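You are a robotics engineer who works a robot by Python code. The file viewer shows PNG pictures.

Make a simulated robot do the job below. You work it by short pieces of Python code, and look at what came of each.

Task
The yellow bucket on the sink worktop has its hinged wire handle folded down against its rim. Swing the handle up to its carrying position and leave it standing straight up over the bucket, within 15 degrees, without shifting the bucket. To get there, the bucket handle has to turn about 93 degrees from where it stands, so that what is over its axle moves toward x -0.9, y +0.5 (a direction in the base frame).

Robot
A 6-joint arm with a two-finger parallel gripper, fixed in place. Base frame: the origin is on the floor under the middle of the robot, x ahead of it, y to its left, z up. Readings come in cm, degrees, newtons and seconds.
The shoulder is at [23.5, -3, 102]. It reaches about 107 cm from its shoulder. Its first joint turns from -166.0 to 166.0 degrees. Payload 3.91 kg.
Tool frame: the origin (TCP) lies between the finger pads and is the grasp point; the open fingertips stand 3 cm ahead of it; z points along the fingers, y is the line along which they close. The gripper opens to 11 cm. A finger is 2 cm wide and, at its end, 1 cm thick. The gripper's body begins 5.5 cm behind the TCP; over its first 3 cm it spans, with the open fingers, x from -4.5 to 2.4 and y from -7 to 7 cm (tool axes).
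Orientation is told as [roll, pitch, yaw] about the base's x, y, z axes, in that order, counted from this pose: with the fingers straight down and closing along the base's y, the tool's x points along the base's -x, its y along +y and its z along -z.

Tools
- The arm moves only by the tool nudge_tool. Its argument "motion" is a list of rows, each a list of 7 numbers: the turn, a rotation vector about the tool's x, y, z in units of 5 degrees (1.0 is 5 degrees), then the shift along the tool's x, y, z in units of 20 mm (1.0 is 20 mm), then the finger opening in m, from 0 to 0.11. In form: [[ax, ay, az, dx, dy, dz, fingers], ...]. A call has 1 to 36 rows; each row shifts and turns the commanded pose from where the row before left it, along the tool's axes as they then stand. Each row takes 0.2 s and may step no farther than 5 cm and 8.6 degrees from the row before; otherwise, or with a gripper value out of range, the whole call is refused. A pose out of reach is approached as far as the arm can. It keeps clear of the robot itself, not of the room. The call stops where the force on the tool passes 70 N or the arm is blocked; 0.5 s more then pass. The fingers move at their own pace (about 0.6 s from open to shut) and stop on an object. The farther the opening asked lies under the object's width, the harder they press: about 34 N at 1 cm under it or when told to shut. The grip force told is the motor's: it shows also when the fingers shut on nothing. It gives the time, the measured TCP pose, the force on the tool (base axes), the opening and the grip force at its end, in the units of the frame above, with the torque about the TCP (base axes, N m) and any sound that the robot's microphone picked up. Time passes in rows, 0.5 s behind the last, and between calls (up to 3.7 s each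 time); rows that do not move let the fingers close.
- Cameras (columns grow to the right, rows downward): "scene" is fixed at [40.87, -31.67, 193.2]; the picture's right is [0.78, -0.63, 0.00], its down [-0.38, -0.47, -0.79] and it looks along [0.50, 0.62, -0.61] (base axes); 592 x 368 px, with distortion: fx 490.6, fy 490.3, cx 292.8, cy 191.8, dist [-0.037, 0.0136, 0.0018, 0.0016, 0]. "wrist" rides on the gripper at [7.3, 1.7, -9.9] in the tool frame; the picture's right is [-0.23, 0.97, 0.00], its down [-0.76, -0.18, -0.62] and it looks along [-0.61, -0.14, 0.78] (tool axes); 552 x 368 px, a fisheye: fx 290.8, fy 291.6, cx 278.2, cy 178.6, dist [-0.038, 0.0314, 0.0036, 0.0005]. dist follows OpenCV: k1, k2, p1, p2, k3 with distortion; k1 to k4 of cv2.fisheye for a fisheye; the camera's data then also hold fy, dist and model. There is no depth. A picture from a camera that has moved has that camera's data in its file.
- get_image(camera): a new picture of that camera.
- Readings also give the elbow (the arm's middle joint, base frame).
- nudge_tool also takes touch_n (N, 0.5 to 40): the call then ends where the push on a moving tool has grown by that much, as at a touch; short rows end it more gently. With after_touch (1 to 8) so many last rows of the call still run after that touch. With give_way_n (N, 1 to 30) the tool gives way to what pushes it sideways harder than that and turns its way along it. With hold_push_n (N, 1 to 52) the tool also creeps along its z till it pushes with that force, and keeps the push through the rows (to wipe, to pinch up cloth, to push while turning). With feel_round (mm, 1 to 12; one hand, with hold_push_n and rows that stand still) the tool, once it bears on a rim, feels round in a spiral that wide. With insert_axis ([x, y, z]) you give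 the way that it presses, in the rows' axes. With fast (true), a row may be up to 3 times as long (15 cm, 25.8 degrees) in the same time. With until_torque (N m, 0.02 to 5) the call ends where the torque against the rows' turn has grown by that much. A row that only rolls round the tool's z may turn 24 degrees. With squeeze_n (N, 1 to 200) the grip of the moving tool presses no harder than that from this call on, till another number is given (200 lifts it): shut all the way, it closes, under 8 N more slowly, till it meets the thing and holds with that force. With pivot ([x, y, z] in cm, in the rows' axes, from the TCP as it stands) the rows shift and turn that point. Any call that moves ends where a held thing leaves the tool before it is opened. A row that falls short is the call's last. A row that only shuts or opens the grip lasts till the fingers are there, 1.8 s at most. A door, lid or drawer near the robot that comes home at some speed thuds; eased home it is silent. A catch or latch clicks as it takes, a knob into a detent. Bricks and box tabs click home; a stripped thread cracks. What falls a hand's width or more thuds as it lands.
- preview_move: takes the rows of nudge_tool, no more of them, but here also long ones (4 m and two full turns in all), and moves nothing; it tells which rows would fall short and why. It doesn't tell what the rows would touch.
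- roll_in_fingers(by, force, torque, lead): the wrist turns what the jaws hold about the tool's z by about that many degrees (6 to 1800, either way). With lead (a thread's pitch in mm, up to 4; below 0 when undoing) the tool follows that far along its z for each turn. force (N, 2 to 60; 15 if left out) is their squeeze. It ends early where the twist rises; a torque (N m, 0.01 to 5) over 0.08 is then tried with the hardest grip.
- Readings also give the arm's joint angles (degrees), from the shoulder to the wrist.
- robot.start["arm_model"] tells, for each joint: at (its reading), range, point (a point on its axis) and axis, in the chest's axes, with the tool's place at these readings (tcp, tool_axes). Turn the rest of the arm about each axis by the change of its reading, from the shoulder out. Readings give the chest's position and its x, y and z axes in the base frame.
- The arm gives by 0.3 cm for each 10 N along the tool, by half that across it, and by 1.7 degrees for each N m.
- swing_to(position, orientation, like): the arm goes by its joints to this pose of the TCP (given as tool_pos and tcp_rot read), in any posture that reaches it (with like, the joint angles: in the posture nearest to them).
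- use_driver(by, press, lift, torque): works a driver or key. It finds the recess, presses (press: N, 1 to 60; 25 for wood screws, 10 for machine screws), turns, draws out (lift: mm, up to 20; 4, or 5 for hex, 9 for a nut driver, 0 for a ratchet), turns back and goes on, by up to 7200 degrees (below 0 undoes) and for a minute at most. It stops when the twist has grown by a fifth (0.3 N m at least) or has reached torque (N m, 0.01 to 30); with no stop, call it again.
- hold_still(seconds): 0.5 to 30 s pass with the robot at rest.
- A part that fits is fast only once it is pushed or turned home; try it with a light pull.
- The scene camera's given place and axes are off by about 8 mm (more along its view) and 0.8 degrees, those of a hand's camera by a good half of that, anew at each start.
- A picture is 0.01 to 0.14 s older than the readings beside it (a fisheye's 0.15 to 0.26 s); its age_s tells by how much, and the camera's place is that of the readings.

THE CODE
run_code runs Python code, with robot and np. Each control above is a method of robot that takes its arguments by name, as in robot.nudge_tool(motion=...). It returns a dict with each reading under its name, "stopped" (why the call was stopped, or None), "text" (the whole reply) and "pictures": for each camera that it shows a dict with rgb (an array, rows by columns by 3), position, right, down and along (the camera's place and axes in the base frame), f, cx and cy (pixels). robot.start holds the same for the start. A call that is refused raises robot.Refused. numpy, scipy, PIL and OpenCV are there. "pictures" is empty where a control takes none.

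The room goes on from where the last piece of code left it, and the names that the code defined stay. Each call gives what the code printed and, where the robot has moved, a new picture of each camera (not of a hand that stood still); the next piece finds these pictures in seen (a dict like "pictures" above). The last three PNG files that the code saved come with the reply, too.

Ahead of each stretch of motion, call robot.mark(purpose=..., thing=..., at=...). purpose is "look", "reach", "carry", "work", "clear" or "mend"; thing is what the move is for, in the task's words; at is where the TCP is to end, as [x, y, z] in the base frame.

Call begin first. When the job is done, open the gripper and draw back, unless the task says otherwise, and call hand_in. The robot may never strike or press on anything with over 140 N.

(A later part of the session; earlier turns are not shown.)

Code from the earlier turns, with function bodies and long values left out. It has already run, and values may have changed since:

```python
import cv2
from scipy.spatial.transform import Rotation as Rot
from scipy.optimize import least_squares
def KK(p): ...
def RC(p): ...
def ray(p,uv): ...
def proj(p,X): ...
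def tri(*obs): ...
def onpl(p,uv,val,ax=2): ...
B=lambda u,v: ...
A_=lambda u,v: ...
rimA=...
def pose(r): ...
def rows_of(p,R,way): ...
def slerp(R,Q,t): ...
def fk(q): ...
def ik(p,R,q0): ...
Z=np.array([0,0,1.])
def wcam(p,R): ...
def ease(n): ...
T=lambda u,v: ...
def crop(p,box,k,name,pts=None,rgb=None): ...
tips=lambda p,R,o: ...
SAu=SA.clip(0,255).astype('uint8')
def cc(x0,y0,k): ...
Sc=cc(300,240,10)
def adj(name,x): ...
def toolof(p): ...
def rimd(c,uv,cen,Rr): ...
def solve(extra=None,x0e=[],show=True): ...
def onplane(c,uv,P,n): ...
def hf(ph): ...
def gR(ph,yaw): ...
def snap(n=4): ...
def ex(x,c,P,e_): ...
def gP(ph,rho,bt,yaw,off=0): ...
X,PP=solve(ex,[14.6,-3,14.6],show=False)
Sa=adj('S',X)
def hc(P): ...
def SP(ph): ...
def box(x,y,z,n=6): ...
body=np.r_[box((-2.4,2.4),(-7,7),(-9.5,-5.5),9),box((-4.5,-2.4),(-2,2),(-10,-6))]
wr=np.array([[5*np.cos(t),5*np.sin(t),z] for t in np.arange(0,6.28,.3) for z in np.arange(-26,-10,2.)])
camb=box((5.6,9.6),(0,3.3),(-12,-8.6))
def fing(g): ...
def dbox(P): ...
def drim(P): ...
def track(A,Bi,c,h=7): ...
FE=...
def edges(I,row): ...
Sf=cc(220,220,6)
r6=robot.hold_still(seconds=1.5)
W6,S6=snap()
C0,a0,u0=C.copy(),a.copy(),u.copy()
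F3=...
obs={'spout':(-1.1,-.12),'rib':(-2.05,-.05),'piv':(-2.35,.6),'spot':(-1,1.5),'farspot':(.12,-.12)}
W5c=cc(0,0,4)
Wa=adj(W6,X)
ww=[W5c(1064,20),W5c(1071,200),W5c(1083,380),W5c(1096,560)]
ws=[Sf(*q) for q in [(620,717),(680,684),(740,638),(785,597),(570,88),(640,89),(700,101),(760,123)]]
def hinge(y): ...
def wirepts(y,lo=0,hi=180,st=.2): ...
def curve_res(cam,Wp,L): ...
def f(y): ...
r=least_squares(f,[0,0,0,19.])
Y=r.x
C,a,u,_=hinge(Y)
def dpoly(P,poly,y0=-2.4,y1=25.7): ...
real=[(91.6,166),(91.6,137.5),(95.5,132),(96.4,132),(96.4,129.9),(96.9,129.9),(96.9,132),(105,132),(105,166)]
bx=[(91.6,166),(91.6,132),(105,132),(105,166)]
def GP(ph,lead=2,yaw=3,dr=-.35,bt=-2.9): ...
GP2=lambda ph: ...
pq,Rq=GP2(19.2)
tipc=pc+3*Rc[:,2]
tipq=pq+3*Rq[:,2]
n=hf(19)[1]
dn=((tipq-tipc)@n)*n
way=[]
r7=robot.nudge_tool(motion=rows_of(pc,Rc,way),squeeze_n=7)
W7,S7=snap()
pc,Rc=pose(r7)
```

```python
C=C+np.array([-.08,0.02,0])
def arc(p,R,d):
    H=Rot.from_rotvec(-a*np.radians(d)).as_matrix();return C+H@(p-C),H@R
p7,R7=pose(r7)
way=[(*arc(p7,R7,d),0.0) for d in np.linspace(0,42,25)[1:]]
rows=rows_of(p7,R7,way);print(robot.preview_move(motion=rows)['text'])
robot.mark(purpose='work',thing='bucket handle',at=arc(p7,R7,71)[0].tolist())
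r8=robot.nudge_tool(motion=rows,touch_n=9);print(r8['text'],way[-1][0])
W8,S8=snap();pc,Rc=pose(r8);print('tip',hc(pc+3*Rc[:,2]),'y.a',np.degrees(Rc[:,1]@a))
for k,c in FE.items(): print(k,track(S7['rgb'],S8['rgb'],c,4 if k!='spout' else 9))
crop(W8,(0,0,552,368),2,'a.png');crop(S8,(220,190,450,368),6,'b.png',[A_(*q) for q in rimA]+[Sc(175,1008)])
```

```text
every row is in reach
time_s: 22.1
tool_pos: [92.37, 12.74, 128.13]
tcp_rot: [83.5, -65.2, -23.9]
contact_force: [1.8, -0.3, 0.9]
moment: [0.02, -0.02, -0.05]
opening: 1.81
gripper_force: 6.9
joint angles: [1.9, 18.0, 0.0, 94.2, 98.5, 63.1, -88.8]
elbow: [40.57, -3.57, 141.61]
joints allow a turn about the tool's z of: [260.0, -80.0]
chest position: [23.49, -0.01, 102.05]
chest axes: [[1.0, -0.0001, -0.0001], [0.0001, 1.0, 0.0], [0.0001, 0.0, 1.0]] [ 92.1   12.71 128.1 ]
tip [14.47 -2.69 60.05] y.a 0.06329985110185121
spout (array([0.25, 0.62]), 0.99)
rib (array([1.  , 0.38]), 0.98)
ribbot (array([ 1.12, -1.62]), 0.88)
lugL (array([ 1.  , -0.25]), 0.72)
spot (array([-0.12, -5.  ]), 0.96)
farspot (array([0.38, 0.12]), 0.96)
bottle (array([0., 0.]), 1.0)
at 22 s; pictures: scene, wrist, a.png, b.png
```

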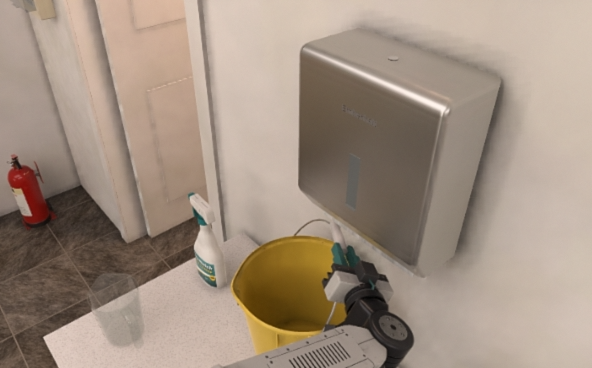

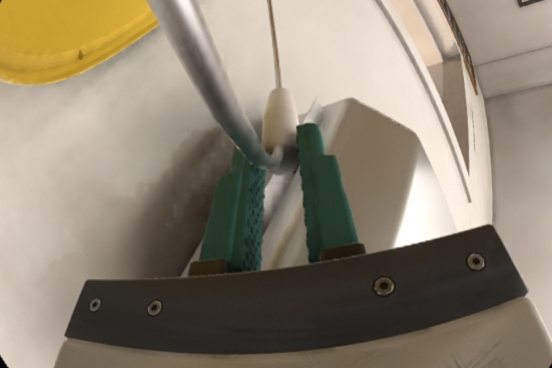

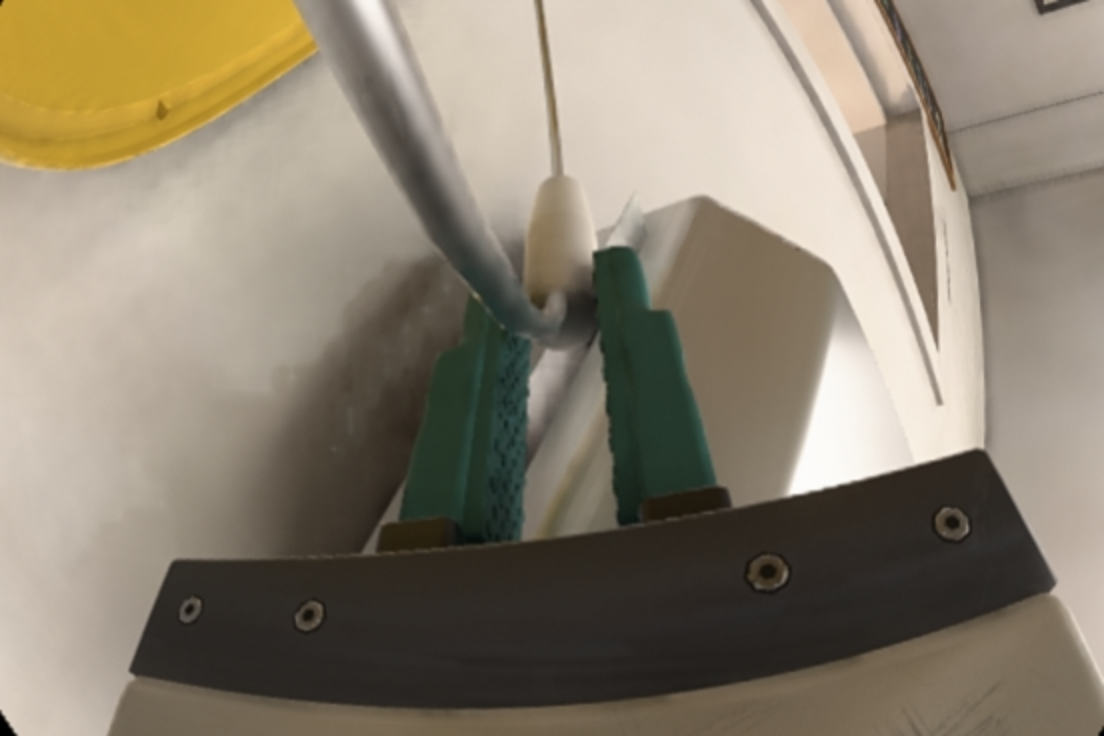

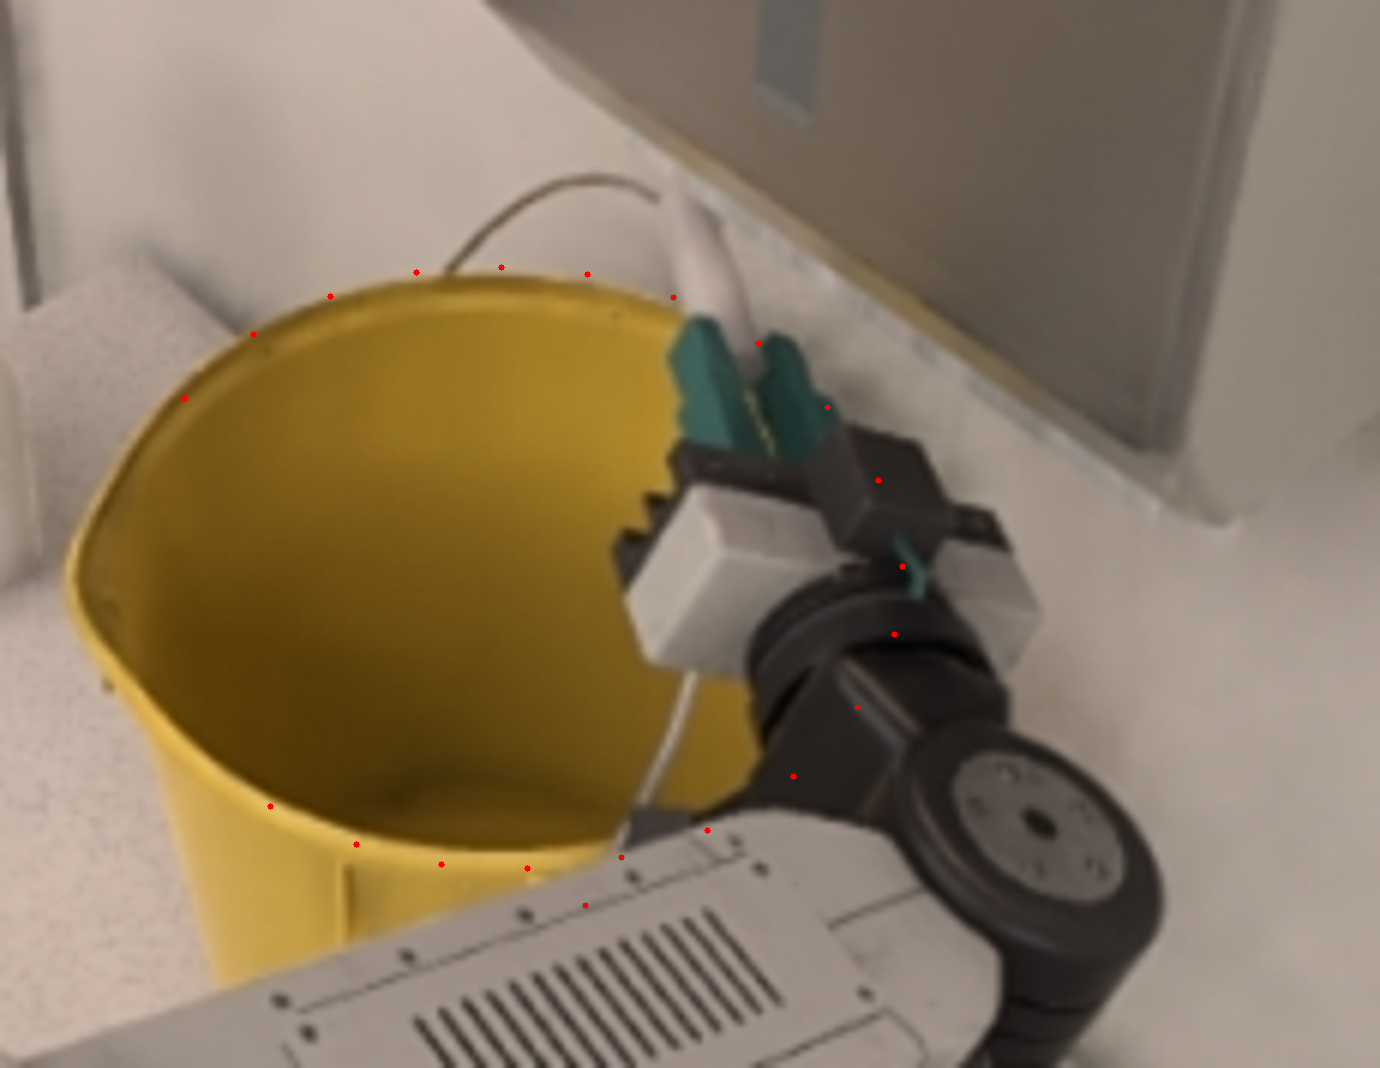

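```python
ds=42+np.r_[np.linspace(0,27.5,17)[1:],28.7,29.4]
way=[(*arc(p7,R7,d),0.0) for d in ds]
r9=robot.nudge_tool(motion=rows_of(*arc(p7,R7,42),way),touch_n=9);print(r9['text'],way[-1][0])
W9,S9=snap();pc,Rc=pose(r9);print('tip',hc(pc+3*Rc[:,2]),'y.a',np.degrees(Rc[:,1]@a))
for k in('spout','farspot'): print(k,track(SAu,S9['rgb'],FE[k],4 if k!='spout' else 9))
crop(W9,(0,0,552,368),2,'a.png');crop(S9,(220,170,450,368),6,'b.png',[A_(*q) for q in rimA]+list(proj(Sa,wirepts([*Y[:3],90],0,181,10)[0])))
```

```text
time_s: 26.1
tool_pos: [86.25, 16.5, 130.24]
tcp_rot: [-57.7, -84.4, 116.6]
contact_force: [0.8, -0.7, -2.4]
moment: [-0.08, 0.01, 0.01]
opening: 1.81
gripper_force: 6.7
joint angles: [-2.2, 9.0, 0.0, 103.4, 101.0, 58.1, -119.5]
elbow: [34.38, -2.67, 144.02]
joints allow a turn about the tool's z of: [290.0, -50.0]
chest position: [23.5, -0.01, 102.05]
chest axes: [[1.0, 0.0, -0.0002], [0.0, 1.0, 0.0], [0.0002, 0.0, 1.0]] [ 86.    16.38 129.94]
tip [14.63 -2.62 89.56] y.a -0.00808203735735119
spout (array([-2.,  0.]), 0.98)
farspot (array([-0.25, -0.5 ]), 0.87)
at 26 s; pictures: scene, wrist, a.png, b.png
```

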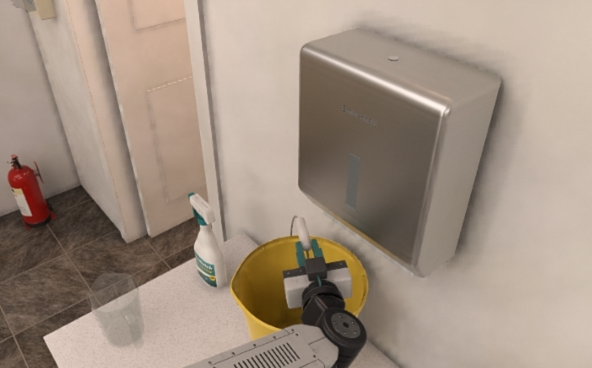

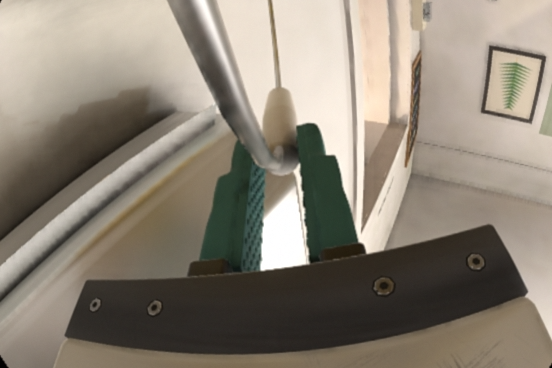

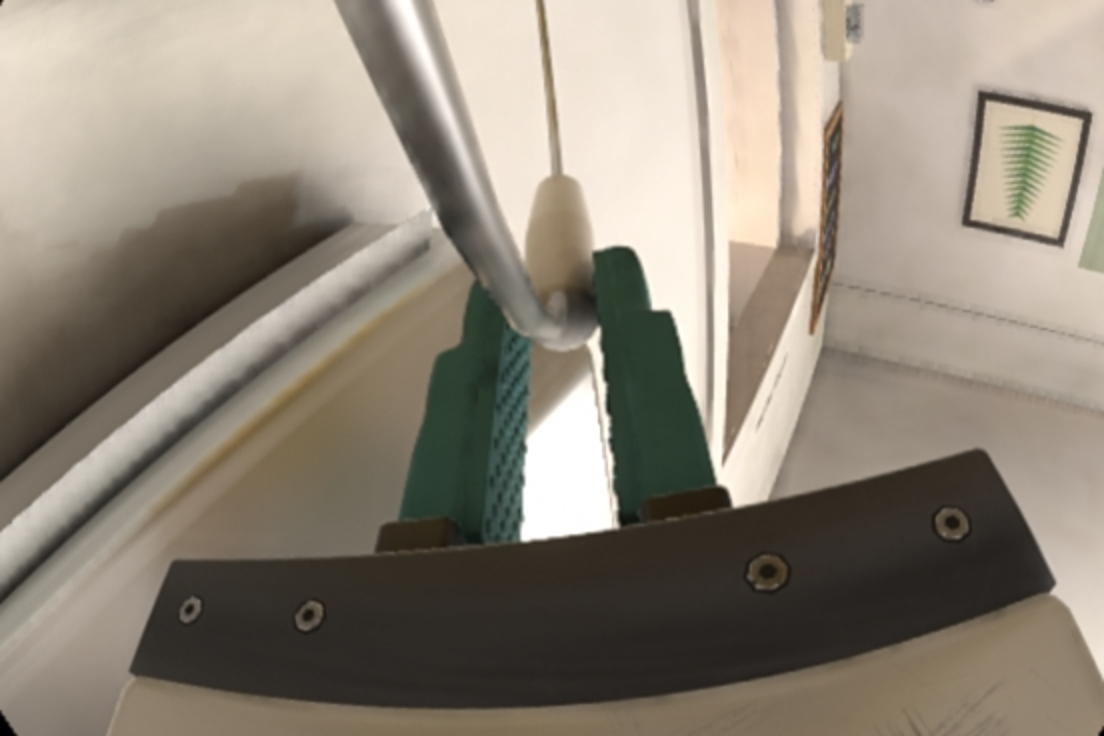

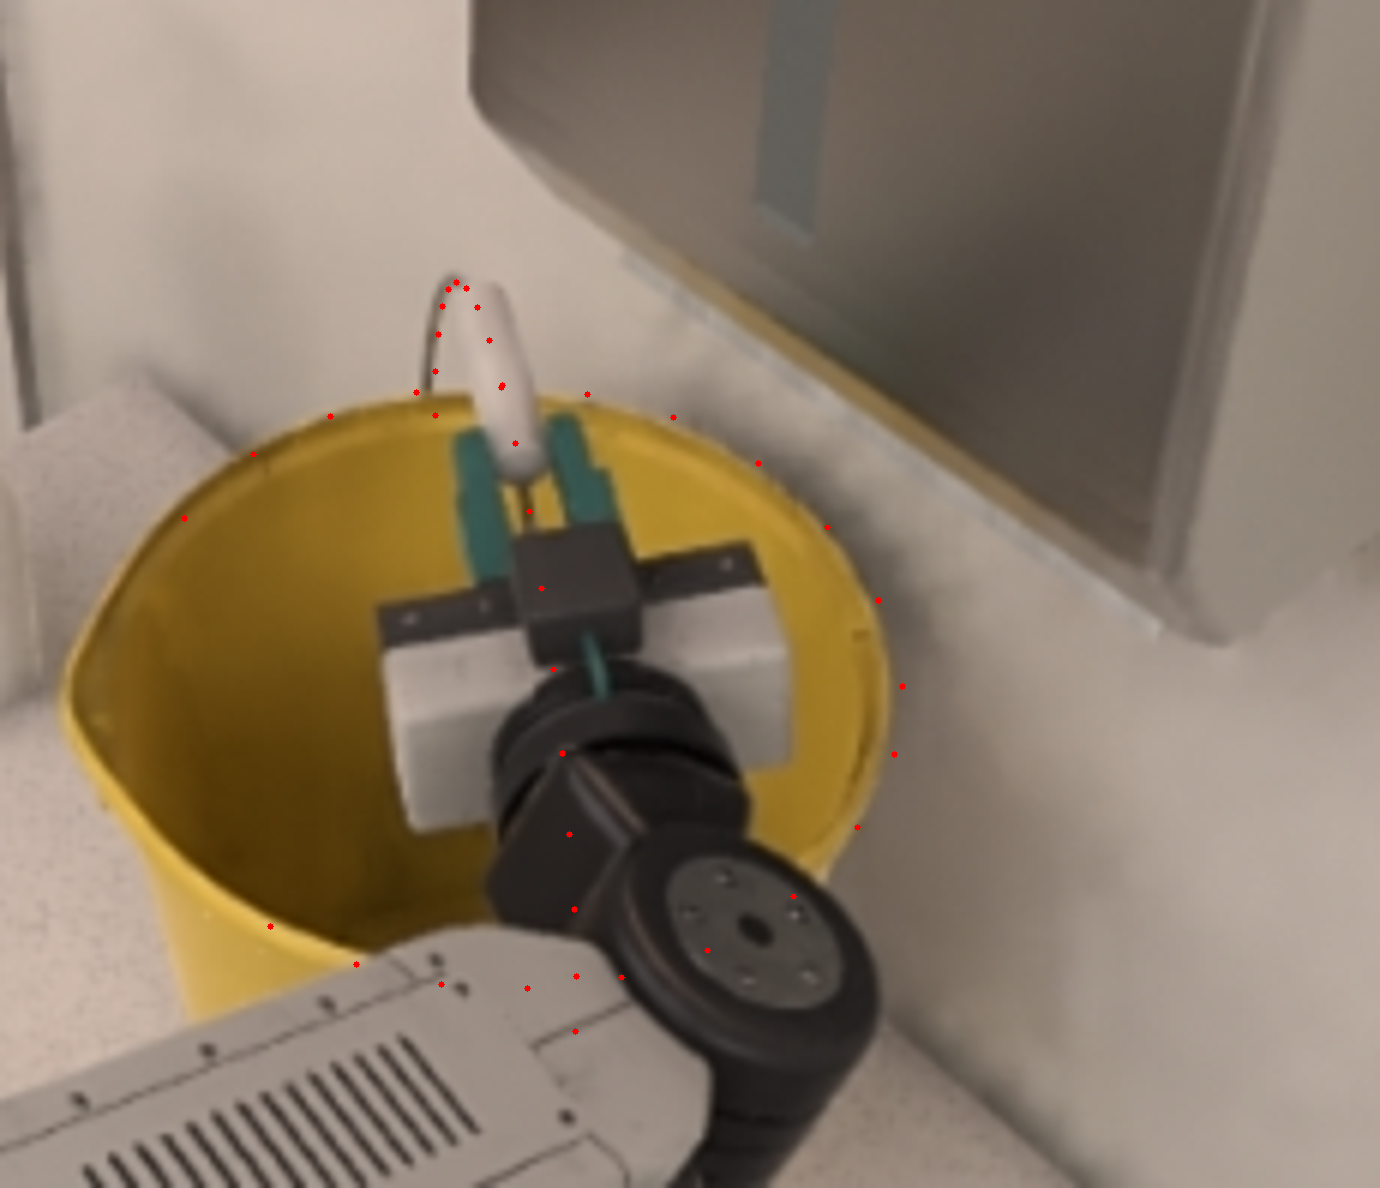

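```python
pc,Rc=pose(r9);pl=pc+np.array([0,0,-.3]);pend=pl-14*Rc[:,2]+np.array([-5,0,1.])
robot.mark(purpose='clear',thing='bucket handle',at=pend.tolist())
r10=robot.nudge_tool(motion=rows_of(pc,Rc,[(pl,Rc,0.),(pl,Rc,.045)]));print(r10['text'])
W10,S10=snap()
for k in('spout','farspot'): print(k,track(SAu,S10['rgb'],FE[k],4 if k!='spout' else 9))
print(track(W9['rgb'],W10['rgb'],(279,110),16),pend)
```

```text
time_s: 27.0
tool_pos: [86.22, 16.46, 129.84]
tcp_rot: [-57.6, -84.4, 116.5]
contact_force: [0.7, 0.6, 0.6]
moment: [-0.02, 0.02, 0.01]
opening: 4.53
gripper_force: 0.1
joint angles: [-2.1, 9.1, 0.0, 103.7, 101.3, 58.2, -119.9]
elbow: [34.55, -2.69, 143.89]
joints allow a turn about the tool's z of: [290.0, -50.0]
chest position: [23.49, -0.01, 102.05]
chest axes: [[1.0, 0.0, -0.0001], [0.0, 1.0, 0.0], [0.0001, 0.0, 1.0]]
spout (array([-2.,  0.]), 0.98)
farspot (array([ 0.  , -0.62]), 0.88)
(array([0.75, 2.25]), 0.99) [ 74.     4.54 131.67]
at 27 s; pictures: scene, wrist
```

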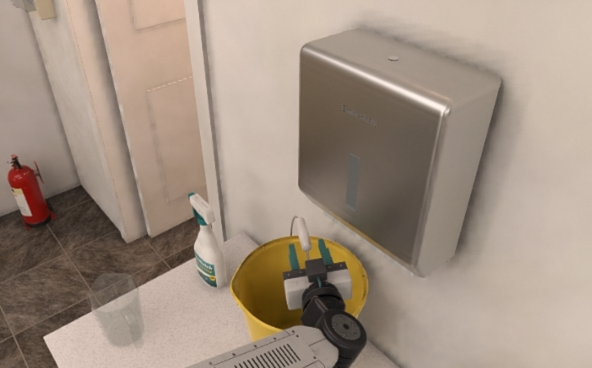

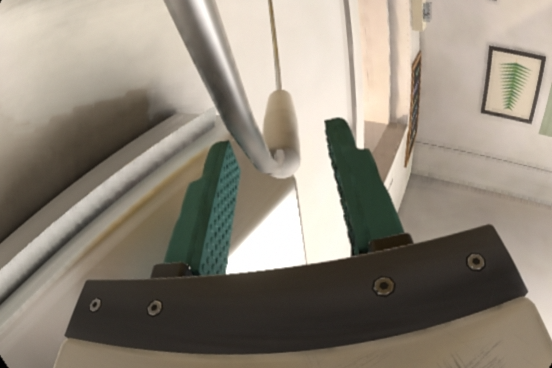

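```python
pc,Rc=pose(r10);pend=np.array([69.,2.5,132.5]);ctl=pc-14*Rc[:,2]
way=[((1-t)**2*pc+2*t*(1-t)*ctl+t*t*pend,Rc,min(.11,.045+.16*t)) for t in ease(10)]
rows=rows_of(pc,Rc,way);print(robot.preview_move(motion=rows)['text'])
Wp=wirepts([*Y[:3],90],0,181,2)[0]
cl=[np.linalg.norm((p+np.r_[fing(g*100),camb,body]@R.T)[:,None]-Wp,axis=2).min() for p,R,g in way];print(np.array(cl));assert min(cl)>1.5
robot.mark(purpose='clear',thing='bucket handle',at=pend.tolist())
r11=robot.nudge_tool(motion=rows);print(r11['text'])
W11,S11=snap()
for k,c in FE.items(): print(k,track(SAu,S11['rgb'],c,4 if k!='spout' else 9))
print('grip since release',track(S10['rgb'],S11['rgb'],(300,224),9))
crop(S11,(220,170,450,368),6,'b.png',[A_(*q) for q in rimA]+list(proj(Sa,wirepts([*Y[:3],90],0,181,10)[0])))
```

```text
every row is in reach
[ 2.69  3.5   4.62  6.15  7.48  8.96 10.54 12.07 13.37 14.3 ]
time_s: 29.5
tool_pos: [69.05, 2.49, 132.36]
tcp_rot: [-59.0, -84.4, 117.5]
contact_force: [-0.2, 0.6, 0.2]
moment: [0.02, -0.01, 0.01]
opening: 11.01
gripper_force: 0.1
joint angles: [18.9, -11.9, 0.0, 122.8, 91.8, 77.2, -115.7]
elbow: [19.02, -1.67, 145.25]
joints allow a turn about the tool's z of: [280.0, -50.0]
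chest position: [23.49, -0.01, 102.05]
chest axes: [[1.0, 0.0, -0.0001], [0.0, 1.0, 0.0], [0.0001, 0.0, 1.0]]
spout (array([-2.  ,  0.12]), 0.98)
rib (array([-3.12, -0.12]), 0.98)
ribbot (array([-3.12,  0.88]), 0.99)
lugL (array([-3.5 ,  0.62]), 0.96)
spot (array([-1.62,  1.  ]), 0.81)
farspot (array([ 0.12, -0.62]), 0.86)
bottle (array([0., 0.]), 1.0)
grip since release (array([0., 0.]), 1.0)
at 29 s; pictures: scene, wrist, b.png
```

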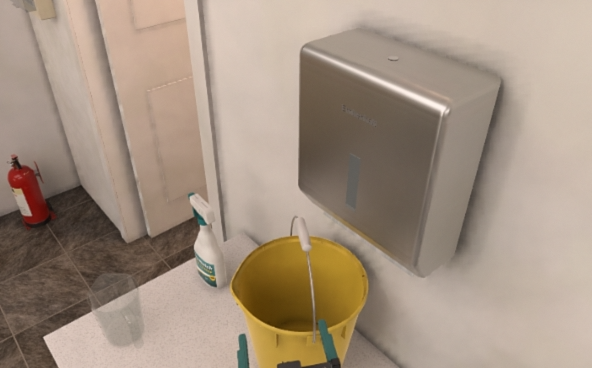

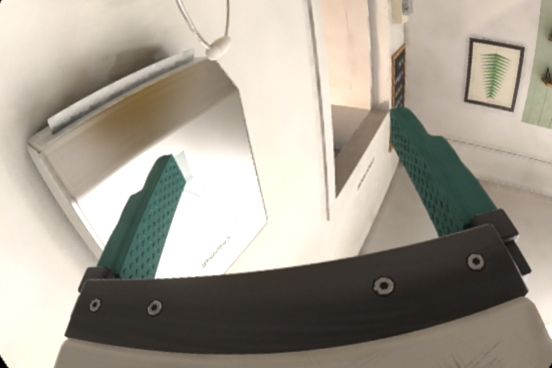

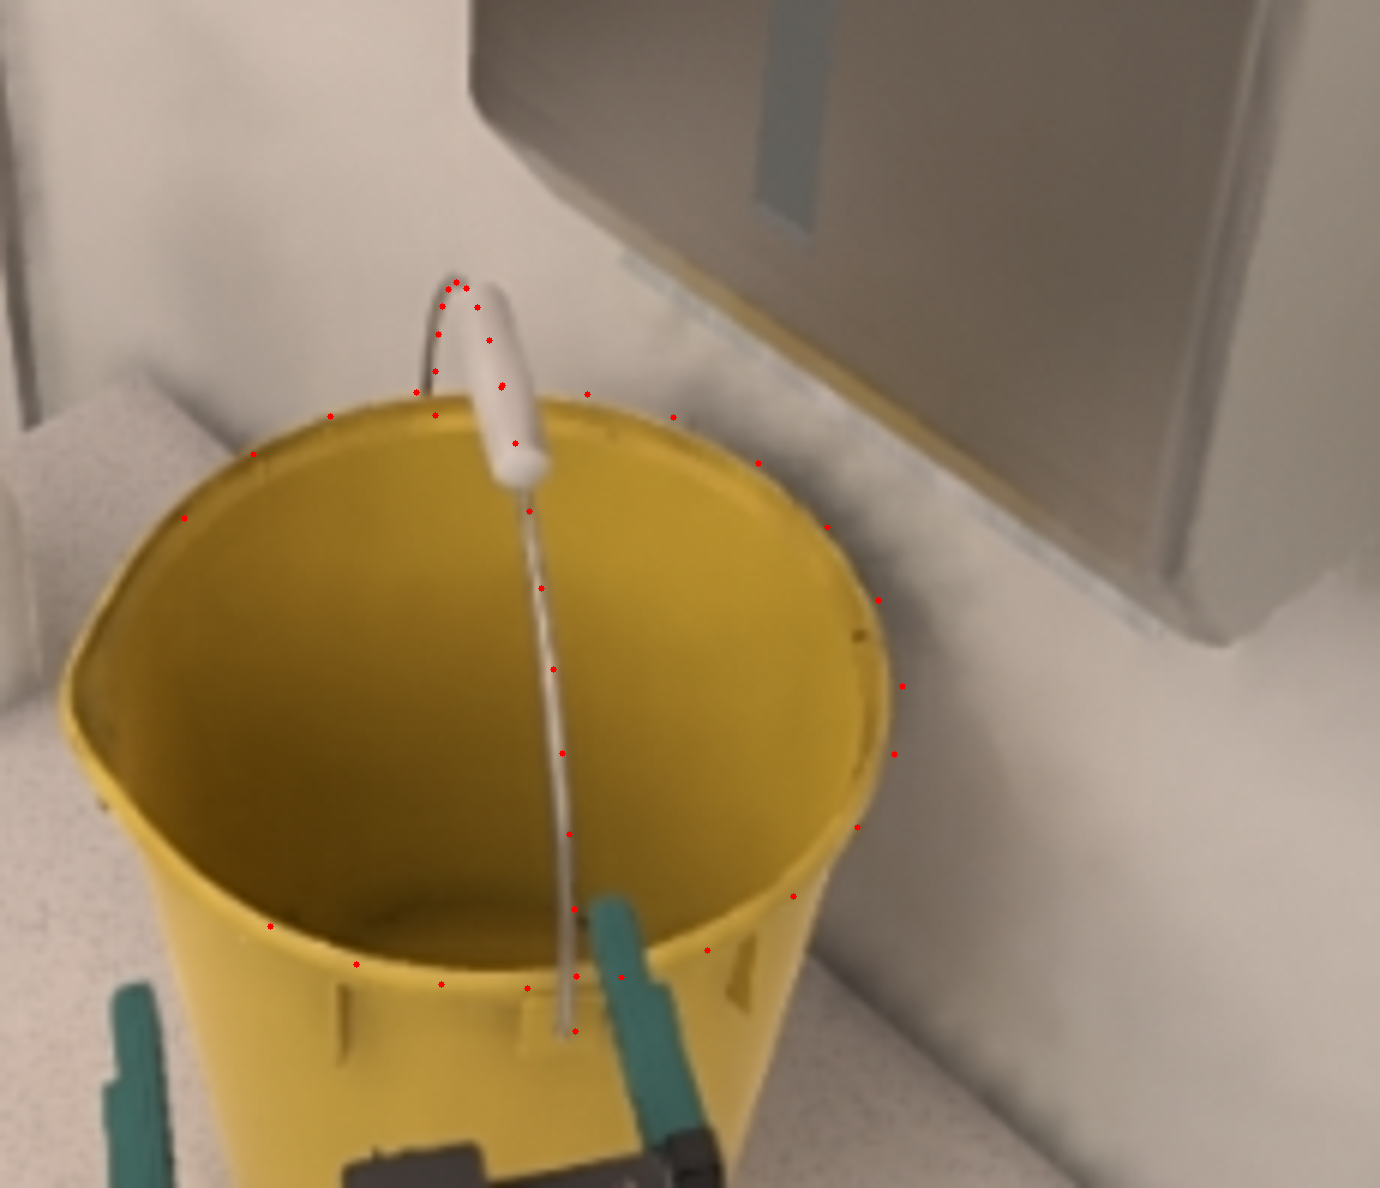

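Request:
hand_in()

```text
Handed in.
```

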